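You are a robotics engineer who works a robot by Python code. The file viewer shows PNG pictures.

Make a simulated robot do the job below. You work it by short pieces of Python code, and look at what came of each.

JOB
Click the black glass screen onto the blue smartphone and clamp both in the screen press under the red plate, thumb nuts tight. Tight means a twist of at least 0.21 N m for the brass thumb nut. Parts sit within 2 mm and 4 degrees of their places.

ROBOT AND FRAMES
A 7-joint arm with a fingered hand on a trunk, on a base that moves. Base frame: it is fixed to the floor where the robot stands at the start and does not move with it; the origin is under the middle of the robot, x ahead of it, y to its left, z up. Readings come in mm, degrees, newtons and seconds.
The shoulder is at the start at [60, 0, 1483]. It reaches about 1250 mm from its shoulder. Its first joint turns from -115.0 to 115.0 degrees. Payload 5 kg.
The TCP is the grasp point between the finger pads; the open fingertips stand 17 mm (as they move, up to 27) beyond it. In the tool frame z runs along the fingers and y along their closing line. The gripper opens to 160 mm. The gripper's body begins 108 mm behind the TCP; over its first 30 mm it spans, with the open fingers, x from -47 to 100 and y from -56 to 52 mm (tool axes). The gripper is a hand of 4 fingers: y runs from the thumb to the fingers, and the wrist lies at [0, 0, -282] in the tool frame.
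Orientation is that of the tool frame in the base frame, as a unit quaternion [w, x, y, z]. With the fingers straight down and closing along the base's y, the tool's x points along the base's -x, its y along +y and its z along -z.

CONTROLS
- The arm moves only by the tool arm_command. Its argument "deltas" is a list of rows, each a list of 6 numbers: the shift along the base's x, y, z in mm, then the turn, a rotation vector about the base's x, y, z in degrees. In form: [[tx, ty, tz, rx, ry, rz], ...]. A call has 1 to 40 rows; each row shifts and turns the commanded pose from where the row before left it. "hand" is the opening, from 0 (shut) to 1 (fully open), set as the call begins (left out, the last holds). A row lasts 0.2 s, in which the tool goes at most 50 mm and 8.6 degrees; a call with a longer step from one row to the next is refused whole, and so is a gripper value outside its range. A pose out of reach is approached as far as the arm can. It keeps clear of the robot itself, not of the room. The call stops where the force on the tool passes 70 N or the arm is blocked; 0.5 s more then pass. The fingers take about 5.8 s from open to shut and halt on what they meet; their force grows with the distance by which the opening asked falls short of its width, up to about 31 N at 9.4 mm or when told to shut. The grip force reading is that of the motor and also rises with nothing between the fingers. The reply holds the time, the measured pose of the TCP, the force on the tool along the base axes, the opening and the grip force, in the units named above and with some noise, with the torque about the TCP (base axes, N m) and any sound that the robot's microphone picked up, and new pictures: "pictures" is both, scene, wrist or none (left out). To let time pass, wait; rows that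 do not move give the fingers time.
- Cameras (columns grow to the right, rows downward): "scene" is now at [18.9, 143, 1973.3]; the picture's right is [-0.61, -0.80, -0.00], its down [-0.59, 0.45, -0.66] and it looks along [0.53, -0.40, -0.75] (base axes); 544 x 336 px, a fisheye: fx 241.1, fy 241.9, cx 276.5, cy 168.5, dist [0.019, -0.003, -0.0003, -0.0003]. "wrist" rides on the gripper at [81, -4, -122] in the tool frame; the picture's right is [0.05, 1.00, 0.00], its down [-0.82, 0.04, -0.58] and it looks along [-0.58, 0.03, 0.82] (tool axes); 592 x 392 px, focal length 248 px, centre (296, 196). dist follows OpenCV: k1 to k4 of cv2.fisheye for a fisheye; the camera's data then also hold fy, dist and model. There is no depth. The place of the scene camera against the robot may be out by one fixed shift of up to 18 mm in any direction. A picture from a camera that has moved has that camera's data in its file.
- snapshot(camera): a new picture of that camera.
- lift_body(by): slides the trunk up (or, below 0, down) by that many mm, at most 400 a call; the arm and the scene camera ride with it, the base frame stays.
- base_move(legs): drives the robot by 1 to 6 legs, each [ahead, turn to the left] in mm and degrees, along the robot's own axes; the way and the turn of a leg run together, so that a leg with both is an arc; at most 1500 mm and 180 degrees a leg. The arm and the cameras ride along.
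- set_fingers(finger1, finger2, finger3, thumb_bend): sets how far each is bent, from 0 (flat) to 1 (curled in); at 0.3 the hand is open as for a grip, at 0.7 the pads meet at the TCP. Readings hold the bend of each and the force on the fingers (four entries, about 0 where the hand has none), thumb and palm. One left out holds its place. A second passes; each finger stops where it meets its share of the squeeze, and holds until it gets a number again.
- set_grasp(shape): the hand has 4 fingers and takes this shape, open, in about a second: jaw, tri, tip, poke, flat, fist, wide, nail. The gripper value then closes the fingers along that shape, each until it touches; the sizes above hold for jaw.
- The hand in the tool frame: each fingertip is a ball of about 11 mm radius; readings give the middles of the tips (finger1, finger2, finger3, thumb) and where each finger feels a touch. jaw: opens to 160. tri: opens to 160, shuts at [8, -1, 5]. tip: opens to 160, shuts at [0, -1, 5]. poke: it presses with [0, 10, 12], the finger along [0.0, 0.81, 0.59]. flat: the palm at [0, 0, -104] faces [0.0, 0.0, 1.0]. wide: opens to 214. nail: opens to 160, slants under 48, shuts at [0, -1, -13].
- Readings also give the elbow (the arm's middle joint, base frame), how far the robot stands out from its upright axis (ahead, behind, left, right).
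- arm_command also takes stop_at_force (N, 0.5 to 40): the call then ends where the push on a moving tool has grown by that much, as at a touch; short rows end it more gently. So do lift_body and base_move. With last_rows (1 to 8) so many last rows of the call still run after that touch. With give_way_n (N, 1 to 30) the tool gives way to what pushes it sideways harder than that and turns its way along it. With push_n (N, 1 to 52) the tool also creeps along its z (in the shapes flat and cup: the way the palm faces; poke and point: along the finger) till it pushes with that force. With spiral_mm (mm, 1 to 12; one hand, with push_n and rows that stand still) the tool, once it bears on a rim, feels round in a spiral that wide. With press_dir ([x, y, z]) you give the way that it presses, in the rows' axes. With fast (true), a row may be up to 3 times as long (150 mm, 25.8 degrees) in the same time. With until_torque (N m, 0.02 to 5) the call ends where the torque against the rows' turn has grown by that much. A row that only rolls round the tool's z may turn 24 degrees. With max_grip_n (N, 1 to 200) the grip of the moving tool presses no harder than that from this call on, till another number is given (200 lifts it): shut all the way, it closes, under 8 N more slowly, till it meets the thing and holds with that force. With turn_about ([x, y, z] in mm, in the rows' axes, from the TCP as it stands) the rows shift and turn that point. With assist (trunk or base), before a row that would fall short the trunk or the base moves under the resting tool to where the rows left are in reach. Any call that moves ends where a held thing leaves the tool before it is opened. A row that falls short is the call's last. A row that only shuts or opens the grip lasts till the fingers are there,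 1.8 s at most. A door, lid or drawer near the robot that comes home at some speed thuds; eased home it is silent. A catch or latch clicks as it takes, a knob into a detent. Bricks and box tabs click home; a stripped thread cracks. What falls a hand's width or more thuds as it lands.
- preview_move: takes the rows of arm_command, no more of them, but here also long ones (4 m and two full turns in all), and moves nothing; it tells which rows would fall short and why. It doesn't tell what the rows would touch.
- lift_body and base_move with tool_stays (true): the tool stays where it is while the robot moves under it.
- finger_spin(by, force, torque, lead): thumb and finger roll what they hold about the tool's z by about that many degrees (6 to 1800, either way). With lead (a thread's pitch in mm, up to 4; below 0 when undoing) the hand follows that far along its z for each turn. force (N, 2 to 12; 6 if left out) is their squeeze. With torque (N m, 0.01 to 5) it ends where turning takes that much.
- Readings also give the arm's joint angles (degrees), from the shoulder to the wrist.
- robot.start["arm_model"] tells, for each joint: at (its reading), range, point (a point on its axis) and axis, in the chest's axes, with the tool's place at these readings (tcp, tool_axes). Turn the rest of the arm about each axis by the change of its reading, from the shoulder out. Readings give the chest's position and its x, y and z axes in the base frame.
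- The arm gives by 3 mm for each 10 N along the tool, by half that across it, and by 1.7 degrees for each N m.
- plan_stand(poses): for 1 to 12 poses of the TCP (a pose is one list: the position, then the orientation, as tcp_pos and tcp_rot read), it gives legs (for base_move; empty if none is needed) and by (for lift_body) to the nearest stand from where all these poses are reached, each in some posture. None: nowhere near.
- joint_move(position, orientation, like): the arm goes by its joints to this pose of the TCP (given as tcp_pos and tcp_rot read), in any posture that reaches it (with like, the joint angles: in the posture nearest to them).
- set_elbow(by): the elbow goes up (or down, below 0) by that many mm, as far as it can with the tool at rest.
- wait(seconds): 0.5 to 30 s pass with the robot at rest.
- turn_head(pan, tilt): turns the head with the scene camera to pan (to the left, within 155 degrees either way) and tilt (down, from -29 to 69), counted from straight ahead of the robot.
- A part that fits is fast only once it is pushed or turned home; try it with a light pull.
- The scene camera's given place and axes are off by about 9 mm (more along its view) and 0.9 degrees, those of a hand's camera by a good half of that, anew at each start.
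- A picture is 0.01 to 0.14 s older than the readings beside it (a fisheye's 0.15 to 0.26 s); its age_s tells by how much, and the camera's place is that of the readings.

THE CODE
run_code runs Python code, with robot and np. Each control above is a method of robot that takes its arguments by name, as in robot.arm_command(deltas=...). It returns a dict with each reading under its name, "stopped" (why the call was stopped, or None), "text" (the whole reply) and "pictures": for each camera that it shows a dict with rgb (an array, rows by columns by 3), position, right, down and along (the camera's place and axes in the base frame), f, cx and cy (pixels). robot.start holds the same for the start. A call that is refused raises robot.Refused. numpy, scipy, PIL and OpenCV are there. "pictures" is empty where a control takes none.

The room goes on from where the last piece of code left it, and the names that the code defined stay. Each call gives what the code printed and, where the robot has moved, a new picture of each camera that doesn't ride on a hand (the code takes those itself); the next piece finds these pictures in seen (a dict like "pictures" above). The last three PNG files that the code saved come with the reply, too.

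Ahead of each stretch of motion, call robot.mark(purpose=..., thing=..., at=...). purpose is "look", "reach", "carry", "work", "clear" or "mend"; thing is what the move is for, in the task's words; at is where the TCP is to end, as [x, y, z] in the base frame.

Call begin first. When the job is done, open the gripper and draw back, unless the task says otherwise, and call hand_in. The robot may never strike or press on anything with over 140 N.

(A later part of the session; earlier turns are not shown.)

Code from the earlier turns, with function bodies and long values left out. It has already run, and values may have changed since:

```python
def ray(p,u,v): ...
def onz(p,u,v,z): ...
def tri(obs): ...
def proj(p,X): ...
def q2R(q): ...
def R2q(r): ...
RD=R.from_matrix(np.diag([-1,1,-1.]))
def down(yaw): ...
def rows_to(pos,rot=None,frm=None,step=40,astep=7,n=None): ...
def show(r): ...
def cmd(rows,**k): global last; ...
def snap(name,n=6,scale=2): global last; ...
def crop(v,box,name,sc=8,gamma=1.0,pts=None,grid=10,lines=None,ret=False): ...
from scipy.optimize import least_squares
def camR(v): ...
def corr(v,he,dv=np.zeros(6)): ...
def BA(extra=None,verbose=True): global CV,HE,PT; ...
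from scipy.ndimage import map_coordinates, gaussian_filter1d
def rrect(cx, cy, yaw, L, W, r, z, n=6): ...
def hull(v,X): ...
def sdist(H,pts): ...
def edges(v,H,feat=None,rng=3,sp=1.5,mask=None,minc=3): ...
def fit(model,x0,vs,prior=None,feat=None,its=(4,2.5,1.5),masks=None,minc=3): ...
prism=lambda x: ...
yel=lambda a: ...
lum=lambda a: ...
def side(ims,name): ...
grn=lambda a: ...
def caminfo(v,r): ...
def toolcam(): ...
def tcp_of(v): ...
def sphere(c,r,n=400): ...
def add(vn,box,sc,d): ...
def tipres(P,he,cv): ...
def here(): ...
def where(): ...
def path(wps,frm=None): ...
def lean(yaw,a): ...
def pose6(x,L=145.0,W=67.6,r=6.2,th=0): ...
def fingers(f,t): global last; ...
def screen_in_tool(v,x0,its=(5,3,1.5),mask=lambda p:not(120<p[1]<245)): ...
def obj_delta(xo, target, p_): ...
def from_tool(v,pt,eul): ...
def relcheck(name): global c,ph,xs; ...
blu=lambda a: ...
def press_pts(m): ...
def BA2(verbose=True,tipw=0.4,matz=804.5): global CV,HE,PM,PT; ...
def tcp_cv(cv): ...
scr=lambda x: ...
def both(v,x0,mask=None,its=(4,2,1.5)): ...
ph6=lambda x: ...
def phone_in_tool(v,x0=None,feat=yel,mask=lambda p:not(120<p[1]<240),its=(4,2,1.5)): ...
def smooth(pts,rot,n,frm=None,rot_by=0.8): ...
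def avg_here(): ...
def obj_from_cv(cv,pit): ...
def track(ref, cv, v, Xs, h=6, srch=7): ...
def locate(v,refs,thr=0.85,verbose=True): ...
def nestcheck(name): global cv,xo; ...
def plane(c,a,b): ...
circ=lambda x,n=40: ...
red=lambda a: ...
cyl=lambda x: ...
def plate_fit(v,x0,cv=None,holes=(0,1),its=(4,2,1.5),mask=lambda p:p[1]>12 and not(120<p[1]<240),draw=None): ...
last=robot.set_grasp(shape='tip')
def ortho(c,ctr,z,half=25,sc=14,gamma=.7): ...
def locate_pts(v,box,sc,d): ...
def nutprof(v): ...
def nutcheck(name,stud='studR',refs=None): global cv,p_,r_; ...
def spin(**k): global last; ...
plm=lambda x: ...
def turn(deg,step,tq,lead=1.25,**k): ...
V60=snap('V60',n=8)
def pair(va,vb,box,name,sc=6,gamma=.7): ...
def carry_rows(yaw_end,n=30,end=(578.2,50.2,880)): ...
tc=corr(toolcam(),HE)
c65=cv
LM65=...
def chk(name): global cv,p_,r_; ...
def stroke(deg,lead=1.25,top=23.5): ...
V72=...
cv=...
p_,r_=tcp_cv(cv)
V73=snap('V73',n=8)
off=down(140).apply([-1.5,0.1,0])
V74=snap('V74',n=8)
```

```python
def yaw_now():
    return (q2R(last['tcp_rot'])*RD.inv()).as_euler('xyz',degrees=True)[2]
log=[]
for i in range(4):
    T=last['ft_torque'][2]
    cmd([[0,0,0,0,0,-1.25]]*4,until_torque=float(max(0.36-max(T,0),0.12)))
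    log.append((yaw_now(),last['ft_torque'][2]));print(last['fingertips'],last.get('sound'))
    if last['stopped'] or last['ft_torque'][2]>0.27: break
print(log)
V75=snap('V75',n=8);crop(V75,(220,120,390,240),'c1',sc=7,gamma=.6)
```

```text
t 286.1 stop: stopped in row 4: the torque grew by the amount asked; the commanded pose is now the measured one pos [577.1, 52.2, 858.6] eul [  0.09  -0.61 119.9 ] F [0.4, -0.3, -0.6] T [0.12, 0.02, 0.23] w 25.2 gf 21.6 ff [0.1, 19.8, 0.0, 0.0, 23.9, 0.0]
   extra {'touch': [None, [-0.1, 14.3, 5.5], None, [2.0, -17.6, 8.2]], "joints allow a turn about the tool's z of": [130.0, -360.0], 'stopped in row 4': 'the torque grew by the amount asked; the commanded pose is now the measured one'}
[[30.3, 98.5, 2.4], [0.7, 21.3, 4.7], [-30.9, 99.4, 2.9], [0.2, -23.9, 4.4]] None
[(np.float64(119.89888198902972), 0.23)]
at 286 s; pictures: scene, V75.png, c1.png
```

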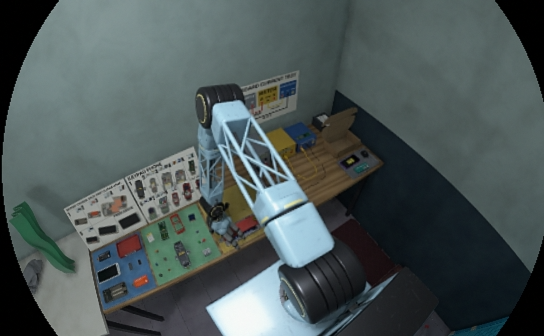

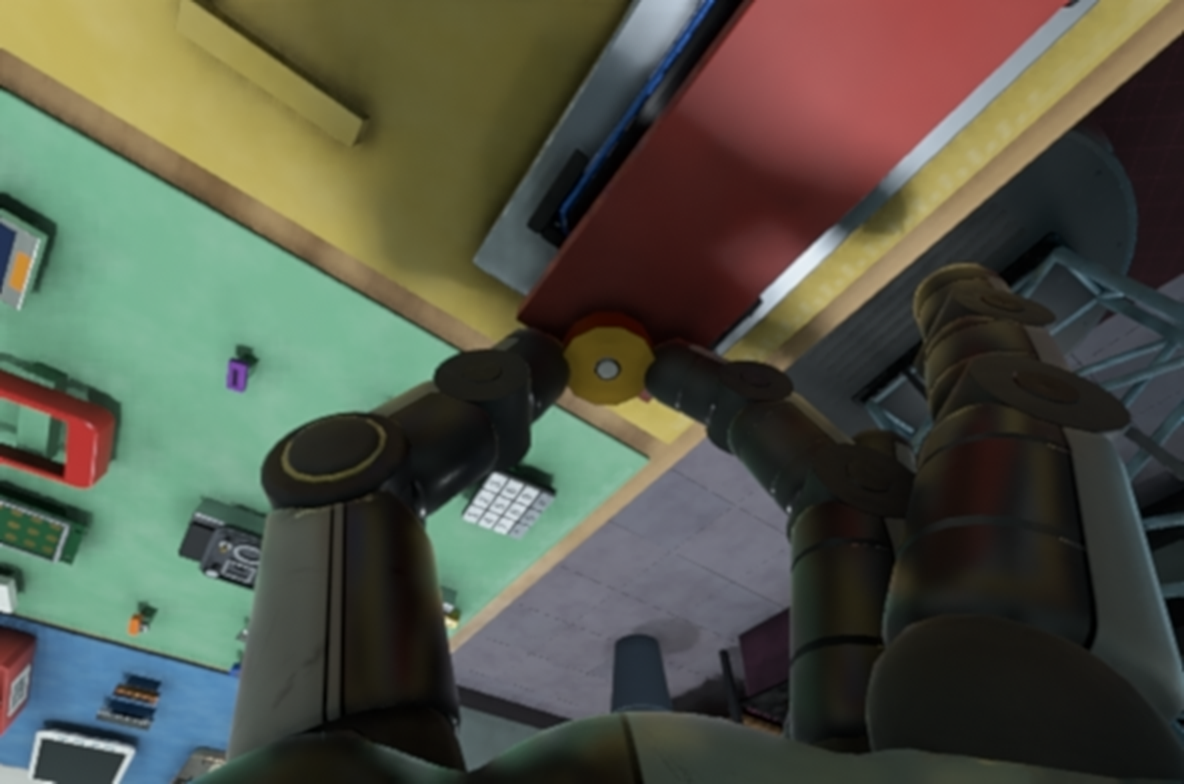

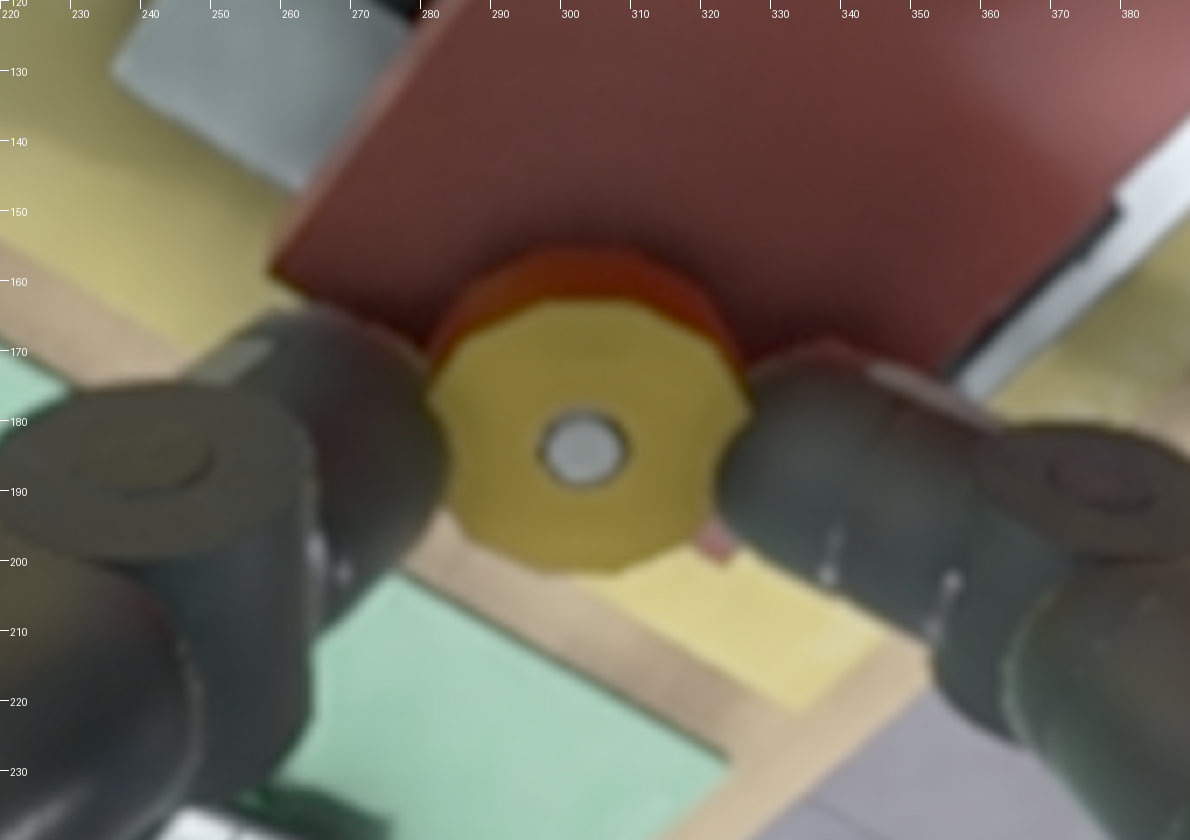

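```python
from scipy.ndimage import gaussian_filter
def nutfit(v,uc,vc,z=4.0,verbose=True):
    a=v['rgb'];c=onz(tc,uc,vc,z)
    # radial edge search in the plane of the nut's top
    ang=np.radians(np.r_[np.arange(-62,63,2.),np.arange(125,236,2.)]);rr=np.arange(12.8,16.6,0.04);P=[]
    for t in ang:
        uv=proj(tc,np.c_[c[0]+rr*np.cos(t),c[1]+rr*np.sin(t),np.full(len(rr),z)])
        col=np.array([map_coordinates(a[...,k],[uv[:,1],uv[:,0]],order=3) for k in range(3)])
        g=np.linalg.norm(gaussian_filter1d(col,4,axis=1,order=1),axis=0);i=np.argmax(g)
        if 3<i<len(rr)-4: P.append([c[0]+rr[i]*np.cos(t),c[1]+rr[i]*np.sin(t)])
    P=np.array(P)
    def res(x):
        d=P-x[:2];th=np.degrees(np.arctan2(d[:,1],d[:,0]));r=np.linalg.norm(d,axis=1)
        return r*np.cos(np.radians((th-x[2]+15)%30-15))-x[3]-x[4]*np.cos(2*np.radians(th))
    best=min((least_squares(res,[c[0],c[1],a0,14.3,0],loss='cauchy',f_scale=0.08) for a0 in range(-15,15,3)),key=lambda s:s.cost)
    x=best.x;x[2]=(x[2]+15)%30-15
    yaw=(tcp_cv(corr(v,HE))[1]*RD.inv()).as_euler('xyz',degrees=True)[2]
    if verbose: print(v['name'],'centre',x[:2],'angle in tool',round(x[2],2),'r',round(x[3],2),'rms',np.median(np.abs(best.fun)).round(3),'yaw',round(yaw,2),'nut yaw in base (mod 30)',round((yaw-x[2])%30,2))
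    return x,yaw
nutfit(V72,302.1,187.0);nutfit(V73,303.1,187.8);nutfit(V74,303.1,185.0,3);nutfit(V75,303.4,183.5,2.6);nutfit(V60,302.3,184.5,4);
```

```text
V72 centre [-1.26 -0.36] angle in tool 4.42 r 14.53 rms 0.101 yaw -179.84 nut yaw in base (mod 30) 25.74
V73 centre [-1.62  0.4 ] angle in tool 1.54 r 14.63 rms 0.058 yaw 140.06 nut yaw in base (mod 30) 18.52
V74 centre [0.98 0.11] angle in tool -0.98 r 14.56 rms 0.052 yaw 123.66 nut yaw in base (mod 30) 4.63
V75 centre [2.33 0.2 ] angle in tool -2.42 r 14.5 rms 0.05 yaw 119.9 nut yaw in base (mod 30) 2.32
V60 centre [ 0.62 -0.4 ] angle in tool 10.37 r 14.41 rms 0.048 yaw -170.05 nut yaw in base (mod 30) 29.58
at 286 s; pictures: none, as the robot has not moved
```

```python
robot.mark(purpose='work',thing='second brass thumb nut (tighten)',at=[577.8,50.2,860.3])
cmd([[0,0,0,0,0,0]],hand=0.21)
p1,r1=avg_here();rv=(down(122.3)*r1.inv()).as_rotvec(degrees=True);print(p1,rv)
d=np.array([0.9,-1.6,1.3])
cmd([list(map(float,np.r_[d/2,rv/2]))]*2);where()
V76=snap('V76',n=8);crop(V76,(220,120,390,240),'c1',sc=7,gamma=.6,pts=proj(corr(V76,HE),np.array(list(PT.values()))))
print(np.array(nutprof(V76)).tolist())
cv=locate(V76,[(c65,LM65)]);p_,r_=tcp_cv(cv);print(p_,'stud in tool',r_.inv().apply(PT['studL']-p_))
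```

```text
t 287.5 stop: None pos [577.1, 52.4, 858.7] eul [  0.23  -0.4  119.49] F [-0.5, 0.9, 0.6] T [-0.01, 0.0, 0.03] w 33.4 gf 0.1 ff [0.0, 0.4, 0.1, 0.0, 0.0, 0.1]
   extra {'mean force': [0.24, -0.07, 1.12], 'touch': [None, [5.8, 24.6, 17.8], None, None], "joints allow a turn about the tool's z of": [130.0, -360.0]}
[577.14  52.42 858.97] [-0.26 -0.42  2.77]
t 288.4 stop: None pos [578.0, 51.0, 860.2] eul [ -0.4   -0.22 122.26] F [0.5, -0.7, 0.0] T [0.0, 0.02, 0.01] w 32.0 gf 0.1 ff [0.0, 0.1, 0.0, 0.0, 0.0, 0.1]
   extra {"joints allow a turn about the tool's z of": [120.0, -360.0]}
  TCP [577.84  51.5  860.41] [ -0.39  -0.16 122.44]
[[152.9, 0.4], [158.3, 0.8], [165.6, 2.3], [180.3, 1.7], [182.6, 3.7], [190.3, 3.1], [197.8, 0.4], [203.8, 5.0], [207.5, 1.0]]
locate [ 0.81 -0.07 -1.24 -0.23  0.02  0.04] res [0.7  0.15 0.68 0.33]
[578.55  50.87 858.91] stud in tool [0.16 0.97 1.88]
at 288 s; pictures: scene, V76.png, c1.png
```

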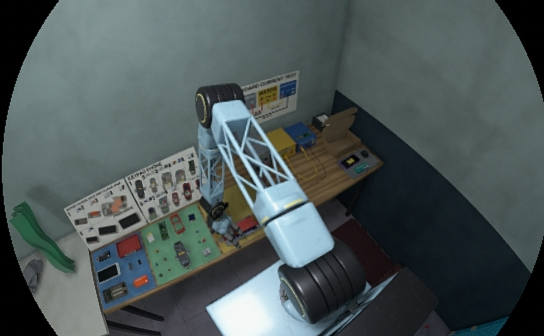

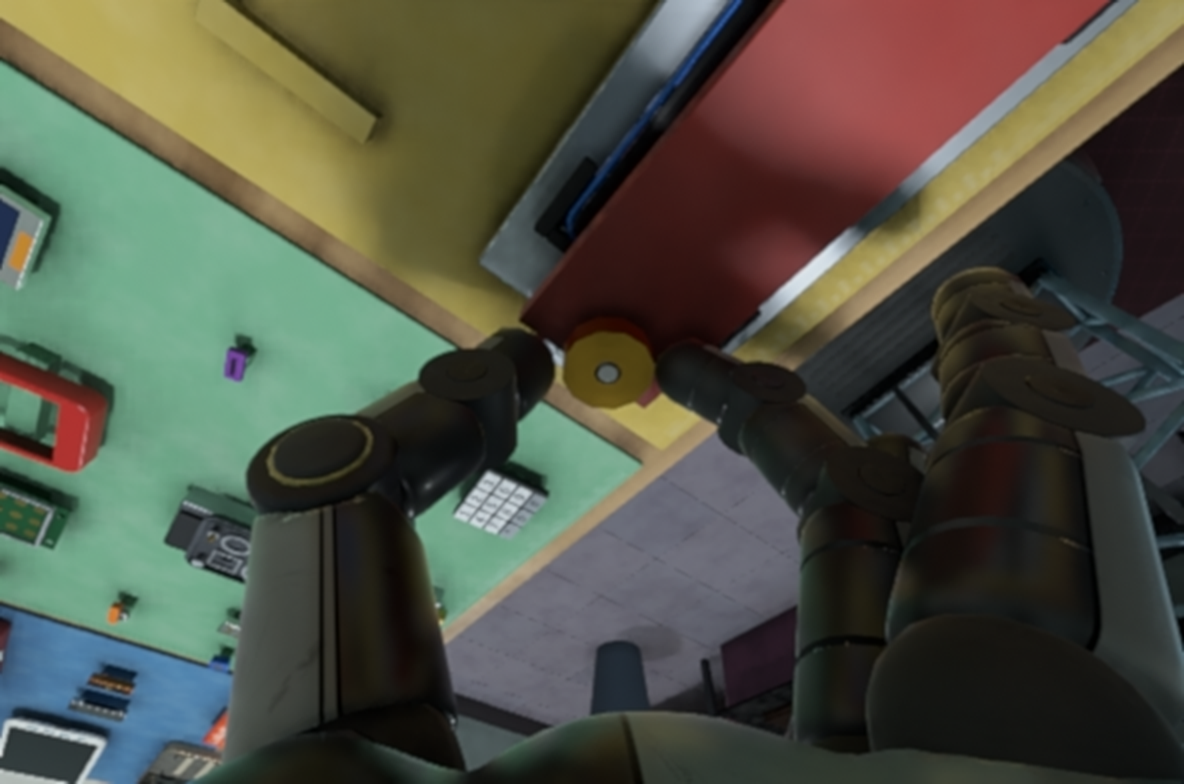

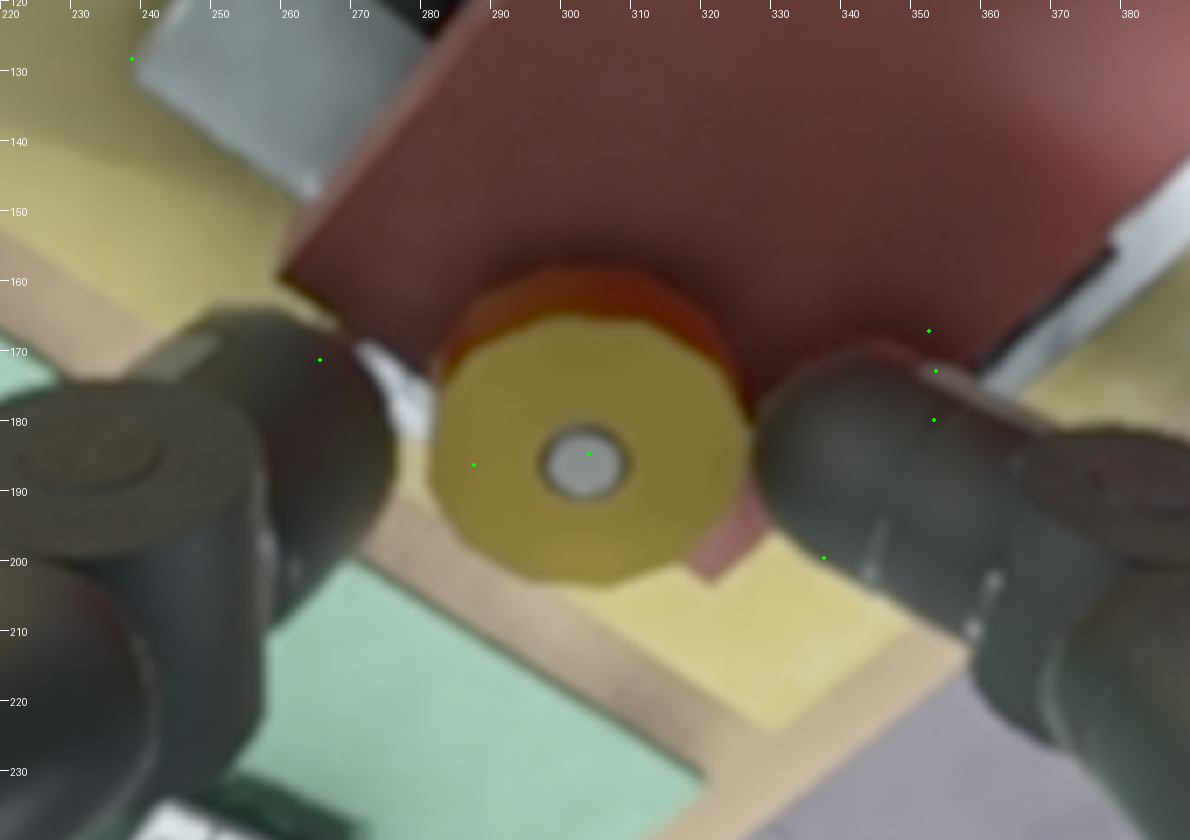

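```python
nutfit(V76,303.7,185.3,3.8)
cmd([[0]*6],hand=0,max_grip_n=26)
if last['grip_force']<20: cmd([[0]*6]*2)
def tighten(target=0.29,first=3.0,maxn=6):
    step=first
    for i in range(maxn):
        n=max(2,int(np.ceil(step/1.25)))
        cmd([[0,0,0,0,0,-step/n]]*n,until_torque=float(0.55-max(last['ft_torque'][2],0)))
        T=last['ft_torque'][2]
        if last['stopped'] or T>=target: break
        step=float(np.clip((0.35-T)/0.08,1.0,4))
tighten()
V77=snap('V77',n=8);crop(V77,(220,120,390,240),'c1',sc=7,gamma=.6);nutfit(V77,303.5,185,3.8);
```

```text
V76 centre [0.12 0.4 ] angle in tool 1.89 r 14.47 rms 0.05 yaw 122.44 nut yaw in base (mod 30) 0.55
t 289.7 stop: None pos [577.4, 50.9, 858.7] eul [ -0.3   -0.17 122.36] F [0.1, -0.1, 0.0] T [-0.02, 0.04, -0.05] w 24.3 gf 26.3 ff [0.0, 22.8, 0.0, 0.1, 23.1, 0.0]
   extra {'mean force': [-0.19, -0.21, 0.45], 'touch': [None, [-0.2, 13.8, 6.9], None, [0.1, -15.1, 3.6]], "joints allow a turn about the tool's z of": [120.0, -360.0]}
t 290.5 stop: None pos [577.5, 51.1, 858.7] eul [ -0.14  -0.21 119.74] F [-1.0, -0.4, 1.2] T [-0.01, 0.01, 0.02] w 24.3 gf 26.3 ff [0.1, 23.6, 0.0, 0.0, 24.6, 0.0]
   extra {'touch': [None, [-0.3, 14.7, 5.8], None, [-0.4, -15.3, 4.7]], "joints allow a turn about the tool's z of": [130.0, -360.0]}
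t 291.5 stop: None pos [577.6, 51.1, 858.7] eul [ -0.13  -0.22 115.73] F [-1.4, -0.7, -0.7] T [0.0, -0.01, 0.01] w 24.3 gf 25.8 ff [0.1, 23.8, 0.0, 0.0, 24.6, 0.0]
   extra {'touch': [None, [-0.1, 15.3, 5.2], None, [0.1, -14.9, 4.6]], "joints allow a turn about the tool's z of": [120.0, -360.0]}
t 292.7 stop: None pos [577.5, 50.8, 858.9] eul [ -0.12  -0.22 111.35] F [1.4, 2.5, 0.6] T [0.03, -0.01, 0.05] w 24.3 gf 26.0 ff [0.1, 22.3, 0.1, 0.0, 24.7, 0.0]
   extra {'touch': [None, [-0.3, 14.5, 5.7], None, [0.5, -13.5, 4.1]], "joints allow a turn about the tool's z of": [120.0, -360.0]}
t 293.6 stop: None pos [577.5, 50.9, 858.9] eul [ -0.03  -0.16 107.82] F [1.2, 1.9, 0.4] T [0.0, -0.01, 0.04] w 24.3 gf 26.1 ff [0.0, 22.4, 0.0, 0.0, 25.2, 0.1]
   extra {'touch': [None, [-0.1, 13.6, 6.6], None, [1.1, -15.5, 4.1]], "joints allow a turn about the tool's z of": [110.0, -360.0]}
t 294.6 stop: None pos [577.5, 51.1, 858.9] eul [  0.14  -0.18 103.97] F [1.4, -0.6, -0.3] T [0.01, -0.02, 0.03] w 24.3 gf 25.8 ff [0.0, 22.6, 0.0, 0.1, 25.7, 0.0]
   extra {'touch': [None, [-0.1, 14.4, 6.6], None, [0.4, -15.1, 4.2]], "joints allow a turn about the tool's z of": [100.0, -360.0]}
t 296.2 stop: None pos [577.7, 51.0, 859.1] eul [ 0.06 -0.25 99.98] F [-0.5, 0.1, -2.9] T [0.0, 0.05, 0.02] w 23.9 gf 25.8 ff [0.1, 23.5, 0.1, 0.1, 22.5, 0.0]
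   extra {'touch': [None, [-0.3, 13.4, 6.2], None, [-0.7, -14.0, 3.1]], "joints allow a turn about the tool's z of": [110.0, -360.0]}
V77 centre [0.24 0.47] angle in tool -1.27 r 14.53 rms 0.071 yaw 99.9 nut yaw in base (mod 30) 11.17
at 296 s; pictures: scene, V77.png, c1.png
```

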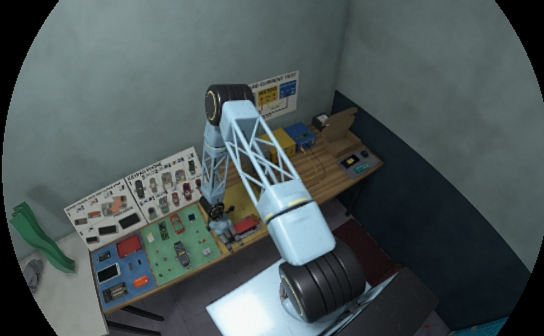

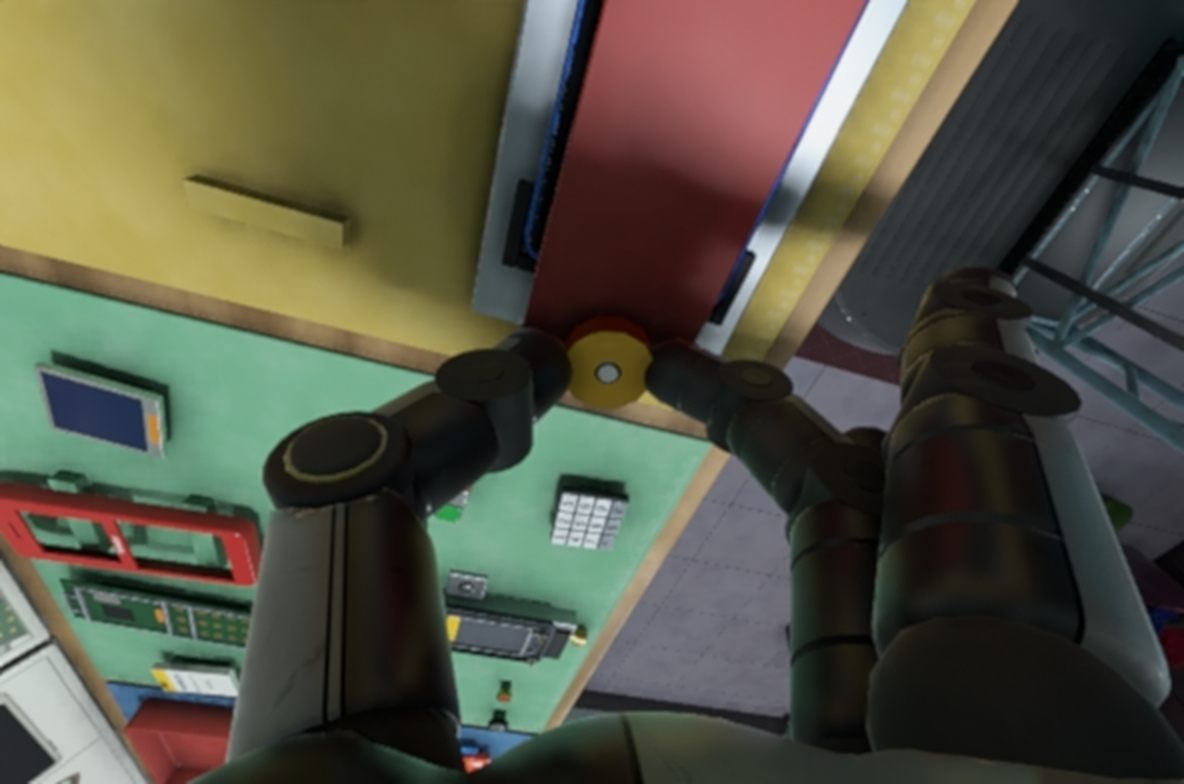

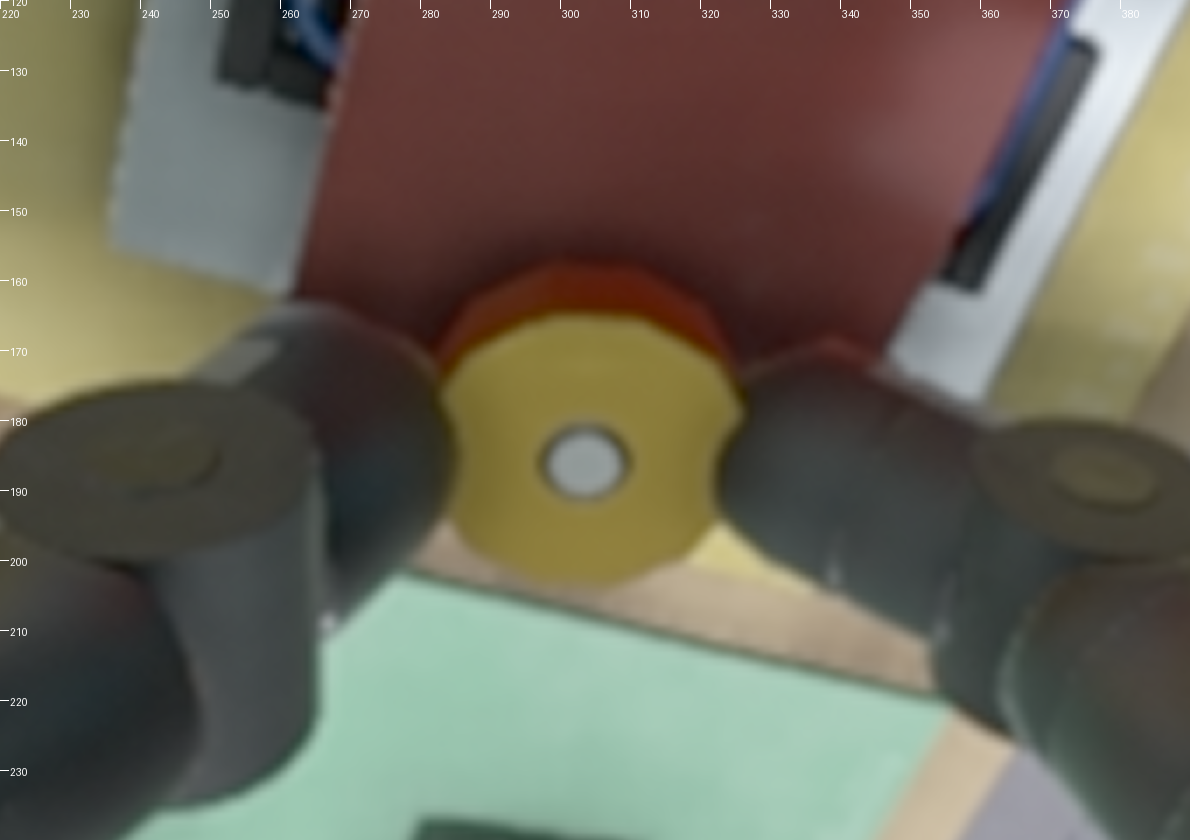

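```python
rows=[[0,0,0.012,0,0,-3.0]]*33
print(robot.preview_move(deltas=rows)['text'])
cmd(rows,until_torque=0.2);where();print(last['fingertips'],last['joint angles'])
V78=snap('V78',n=8);crop(V78,(220,120,390,240),'c1',sc=7,gamma=.6);nutfit(V78,303.5,185,3.8);
```

```text
every row is in reach
fingertips at the last pose, as now bent (base frame): [[546.0, 152.0, 857.0], [577.0, 73.0, 854.0], [606.0, 147.0, 856.0], [578.0, 27.0, 856.0]]
t 303.2 stop: None pos [578.2, 51.0, 859.9] eul [-0.23  0.    1.26] F [1.5, -2.8, -0.9] T [0.02, -0.01, 0.05] w 23.8 gf 26.4 ff [0.0, 22.1, 0.0, 0.0, 25.6, 0.1]
   extra {'touch': [None, [-0.1, 13.9, 6.2], None, [0.5, -14.2, 4.0]], "joints allow a turn about the tool's z of": [10.0, -360.0]}
  TCP [577.44  49.71 860.31] [-0.25  0.13  1.2 ]
[[29.5, 100.4, 3.1], [0.0, 21.7, 6.4], [-29.8, 94.4, 3.7], [0.0, -23.5, 4.0]] [31.8, 85.6, 40.1, 109.6, 73.9, -42.2, 171.9]
V78 centre [-0.11  0.09] angle in tool -1.77 r 14.68 rms 0.058 yaw 1.2 nut yaw in base (mod 30) 2.97
at 303 s; pictures: scene, V78.png, c1.png
```

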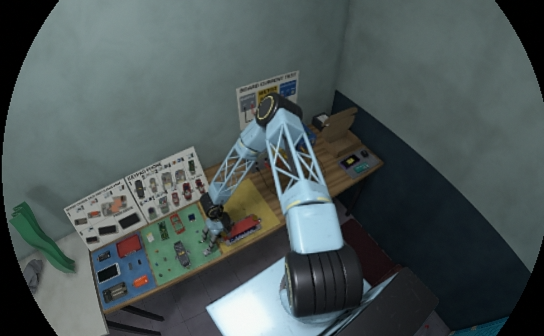

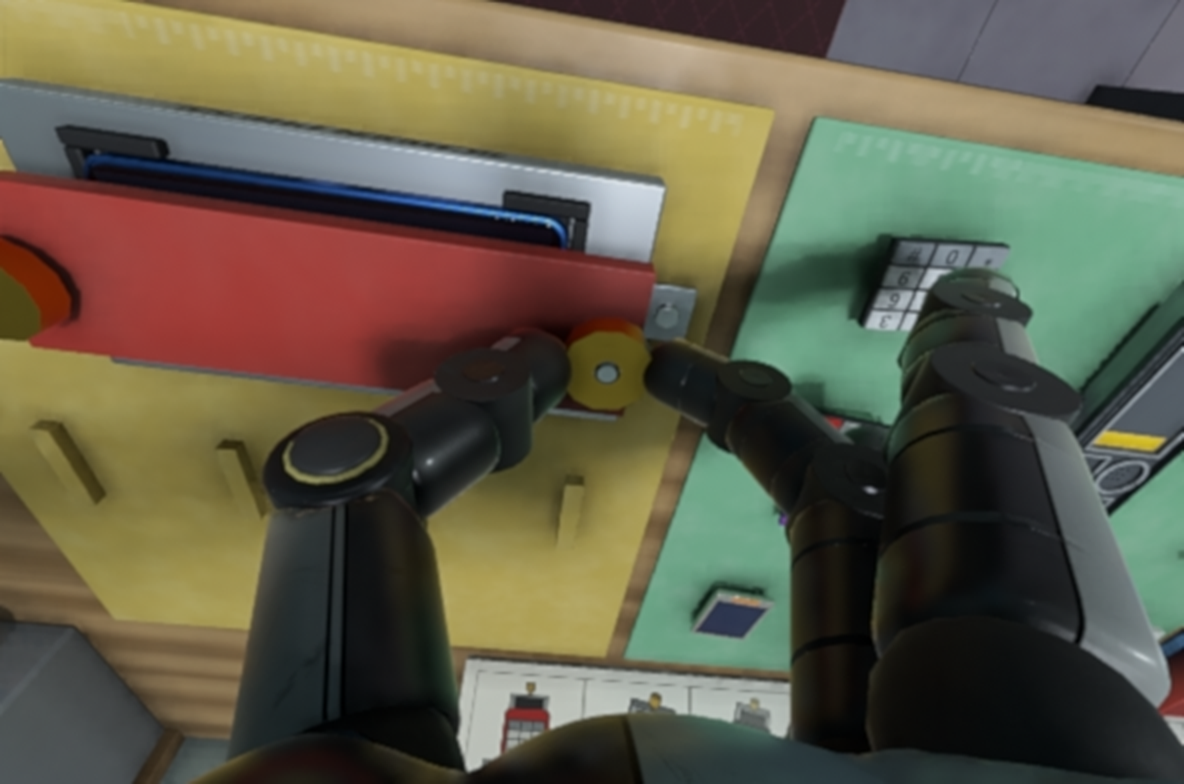

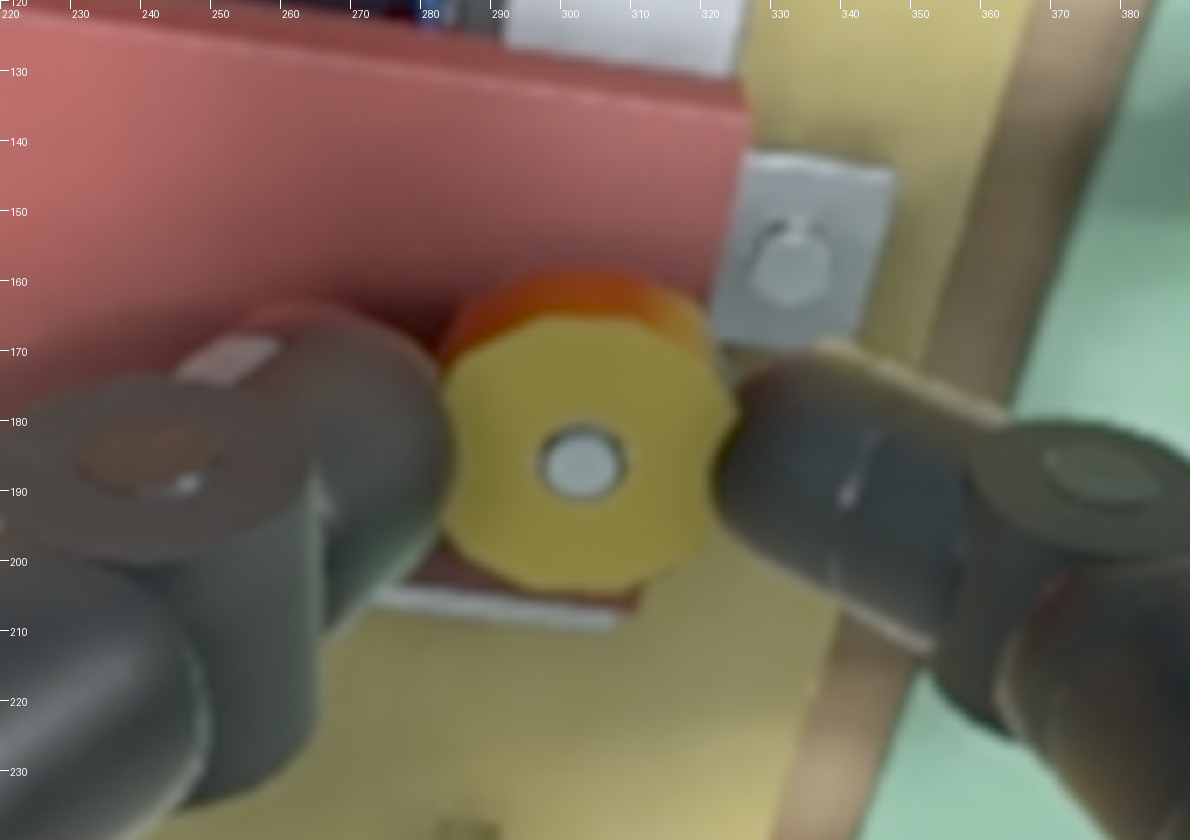

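```python
crop(V78,(0,30,130,200),'c1',sc=6,gamma=.6)
crop(V78,(240,75,360,220),'c2',sc=7,gamma=.6)
cv=locate_pts(V78,(0,0),1,{'prNL':(333.0,92.0),'tabNL':(347.8,144.8),'prFL':(307.8,210.2),'prFR':(55.5,180.5)})
p_,r_=tcp_cv(cv);print(p_,'stud in tool',r_.inv().apply(PT['studL']-p_))
L=plm([571.3,-41.6,841.4,0,0,-4]);L=np.vstack([L,L[:1]])
crop(V78,(0,30,380,230),'c3',sc=3,gamma=.7,lines=[proj(cv,L)],pts=proj(cv,np.array(list(PT.values()))),grid=20)
```

```text
locate [ 0.62  0.56 -0.52  0.    0.03 -0.  ] [0.56 0.7  0.47 0.07]
[578.    50.28 859.74] stud in tool [ 0.17 -0.05  2.72]
at 303 s; pictures: c1.png, c2.png, c3.png
```

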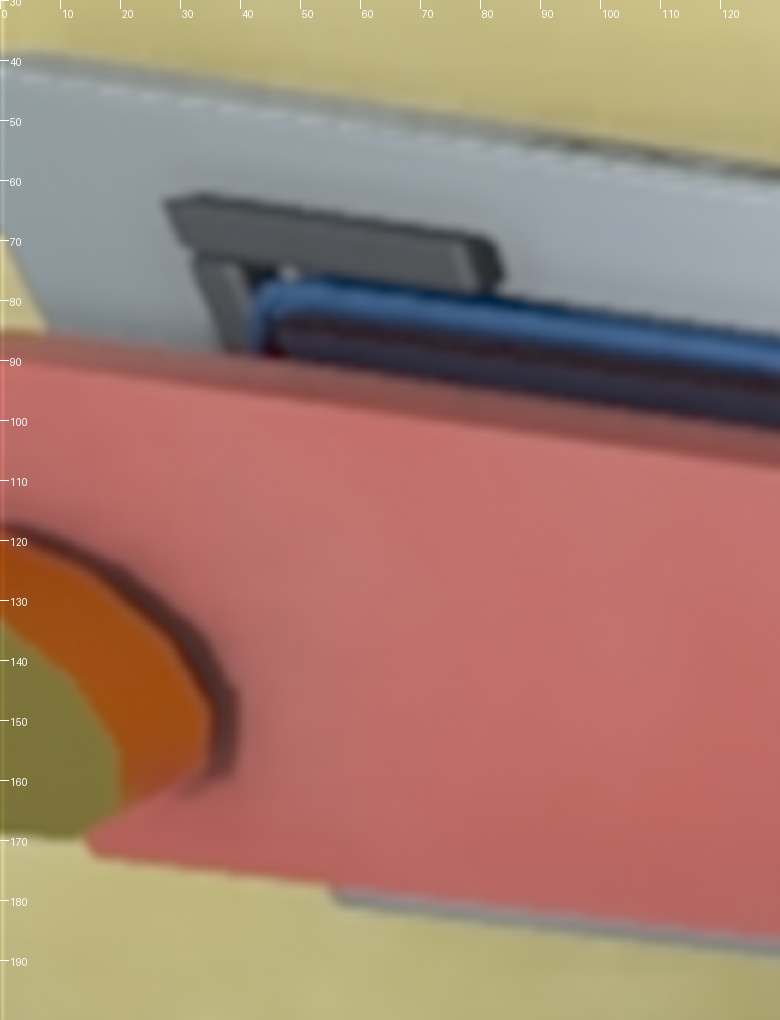

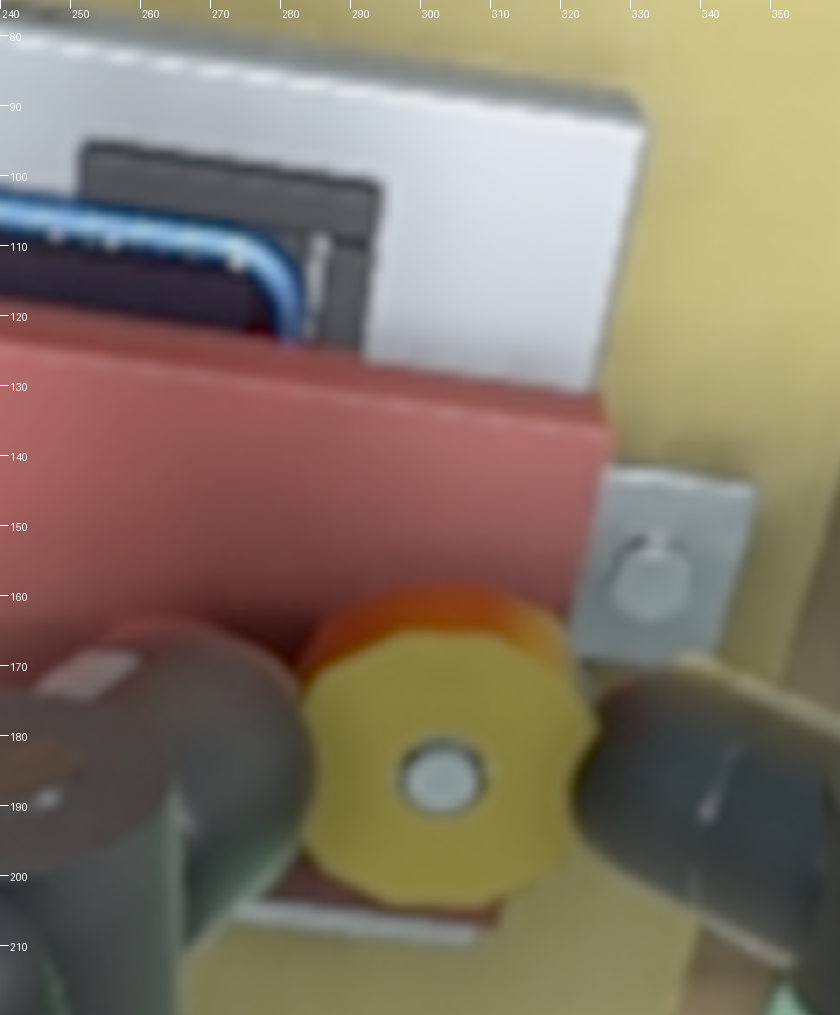

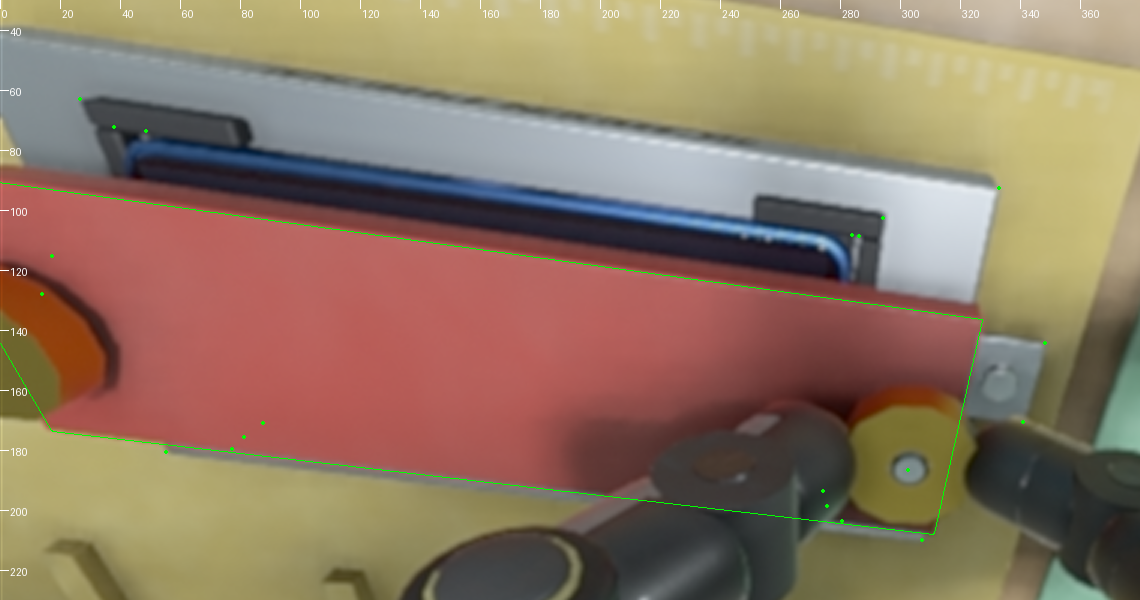

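```python
robot.mark(purpose='work',thing='second brass thumb nut (tighten)',at=[577.8,50.2,860.0])
cmd([[0,0,0,0,0,0]],hand=0.235)
rows=stroke(-361.5,lead=0)
rows[0][2]=0.6;rows[1][2]=0.2
cmd(rows,until_torque=0.3);where();print(last['fingertips'],last['joint angles'])
c78=cv;LM78=[PT[k] for k in ('prNL','tabNL','prFR','gNR','gNL')]+[onz(c78,*uv,z) for uv,z in (((386,55),804.3),((408,59),804.3),((285,243),812),((115,225),812))]
V79=snap('V79',n=8)
cv=locate(V79,[(c78,LM78)]);p_,r_=tcp_cv(cv);print(p_,'stud in tool',r_.inv().apply(PT['studL']-p_))
crop(V79,(220,120,390,240),'c1',sc=7,gamma=.6)
uv=proj(cv,np.array([[*PT['studL'][:2],855.8]]))[0];nutfit(V79,uv[0],uv[1],p_[2]-855.8);
```

```text
t 305.3 stop: None pos [578.1, 51.3, 860.2] eul [-0.23 -0.11  0.69] F [0.0, 0.6, 0.1] T [-0.05, -0.01, -0.03] w 37.9 gf 0.0 ff [0.0, 0.1, 0.0, 0.0, 0.1, 0.0]
   extra {'mean force': [0.44, -0.56, -0.99], "joints allow a turn about the tool's z of": [10.0, -360.0]}
t 309.4 stop: None pos [577.0, 50.9, 860.7] eul [-0.01 -0.34  2.64] F [0.0, -0.4, 0.2] T [0.01, -0.01, 0.01] w 37.9 gf 0.1 ff [0.0, 0.0, 0.0, 0.0, 0.0, 0.1]
   extra {"joints allow a turn about the tool's z of": [360.0, -190.0]}
  TCP [577.68  51.52 860.35] [ 0.09 -0.31  2.64]
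[[30.0, 125.1, -14.9], [-0.6, 29.1, 6.0], [-30.1, 123.0, -12.4], [0.6, -30.9, 4.3]] [-5.3, 71.5, 0.3, 110.0, 9.1, -1.8, -96.3]
locate [-0.43 -0.42  0.66 -0.14  0.08 -0.07] res [0.09 0.32 0.22 0.13 0.08 0.15 0.07 0.05 0.26]
[577.09  50.67 860.86] stud in tool [-0.7  -0.48  3.84]
V79 centre [-0.96 -0.55] angle in tool 0.66 r 14.59 rms 0.063 yaw 2.64 nut yaw in base (mod 30) 1.99
at 309 s; pictures: scene, V79.png, c1.png
```

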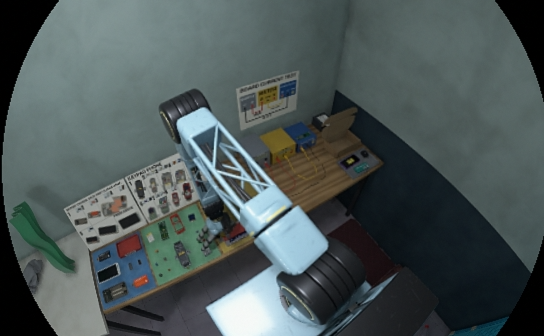

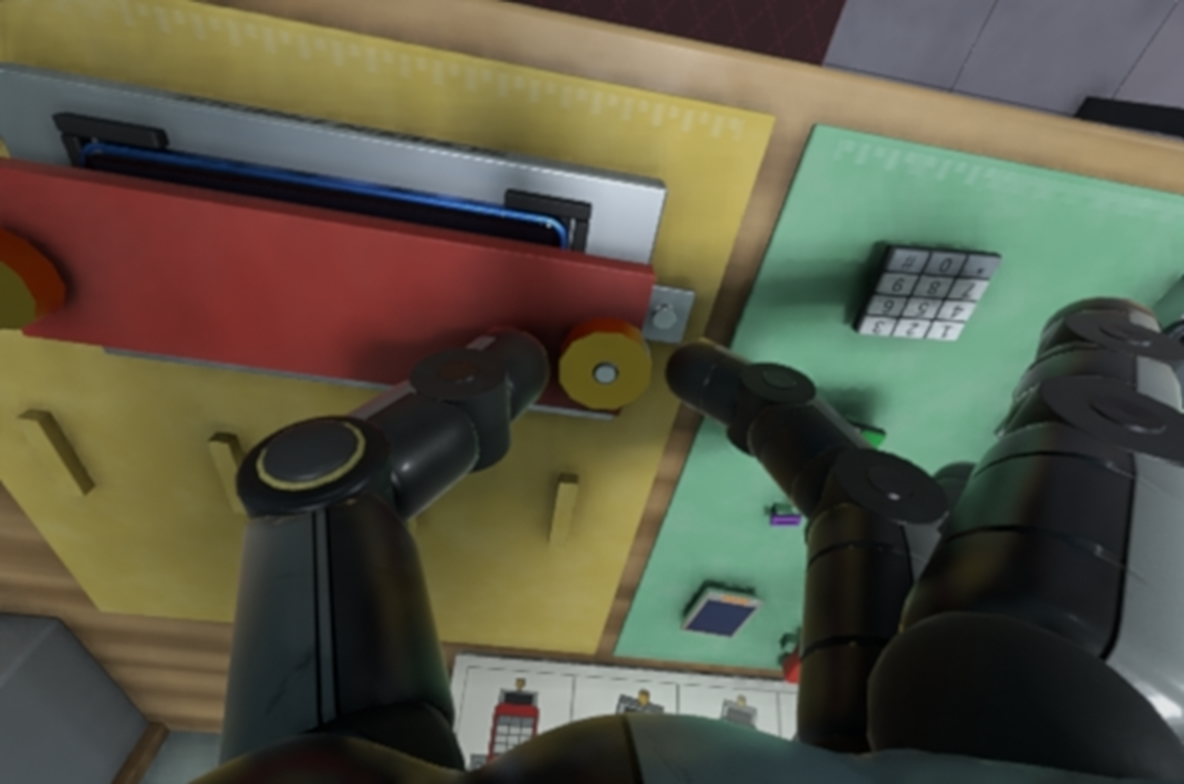

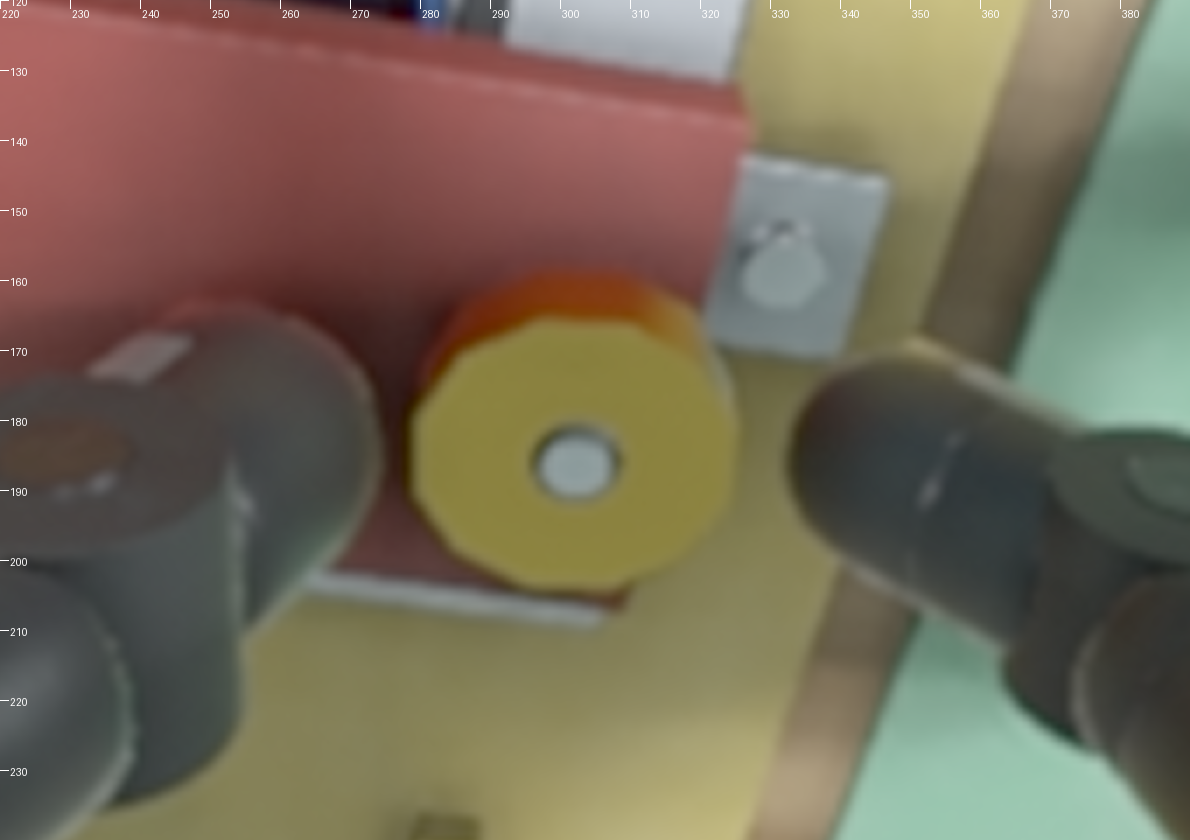

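```python
cmd([[0.2,-0.15,-0.3,0,0,0]]*2+[[0]*6]*3,hand=0,max_grip_n=26);print(last['fingertips'])
if last['grip_force']<20: cmd([[0]*6]*2)
if last['grip_force']>20 and 19<last['gripper_width']<28:
    cmd([[0,0,-0.008,0,0,-4.0]]*30,until_torque=0.27);where();print(last['fingertips'],last['joint angles'])
V80=snap('V80',n=8);crop(V80,(220,120,390,240),'c1',sc=7,gamma=.6);nutfit(V80,303.2,185.3,4.2);
```

```text
t 311.7 stop: None pos [577.1, 50.9, 860.2] eul [ 0.11 -0.35  2.18] F [1.0, 1.4, -1.1] T [0.02, 0.0, -0.02] w 24.5 gf 26.7 ff [0.0, 24.4, 0.1, 0.0, 22.4, 0.0]
   extra {'mean force': [0.75, 1.02, 0.03], 'touch': [None, [-0.2, 14.3, 5.5], None, [0.5, -15.4, 4.1]], "joints allow a turn about the tool's z of": [360.0, -190.0]}
[[30.3, 96.9, 2.6], [0.7, 20.7, 6.4], [-29.6, 97.8, 2.5], [0.3, -23.8, 2.9]]
t 315.0 stop: stopped in row 7: the torque grew by the amount asked; the commanded pose is now the measured one pos [576.8, 50.8, 860.8] eul [  0.13  -0.09 -21.68] F [0.1, 0.9, 0.7] T [-0.01, -0.01, 0.17] w 24.0 gf 25.7 ff [0.0, 24.0, 0.0, 0.1, 23.2, 0.0]
   extra {'touch': [None, [-1.1, 13.6, 6.3], None, [1.1, -15.5, 5.4]], "joints allow a turn about the tool's z of": [340.0, -220.0], 'stopped in row 7': 'the torque grew by the amount asked; the commanded pose is now the measured one'}
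  TCP [577.34  51.43 861.58] [  0.11  -0.05 -21.68]
[[30.3, 95.1, 4.6], [0.7, 20.7, 6.4], [-30.3, 93.2, 4.1], [0.3, -23.8, 2.9]] [-5.0, 71.5, 0.6, 109.9, 20.1, -1.5, -83.2]
V80 centre [-0.69  0.03] angle in tool -7.71 r 14.65 rms 0.069 yaw -21.68 nut yaw in base (mod 30) 16.03
at 315 s; pictures: scene, V80.png, c1.png
```

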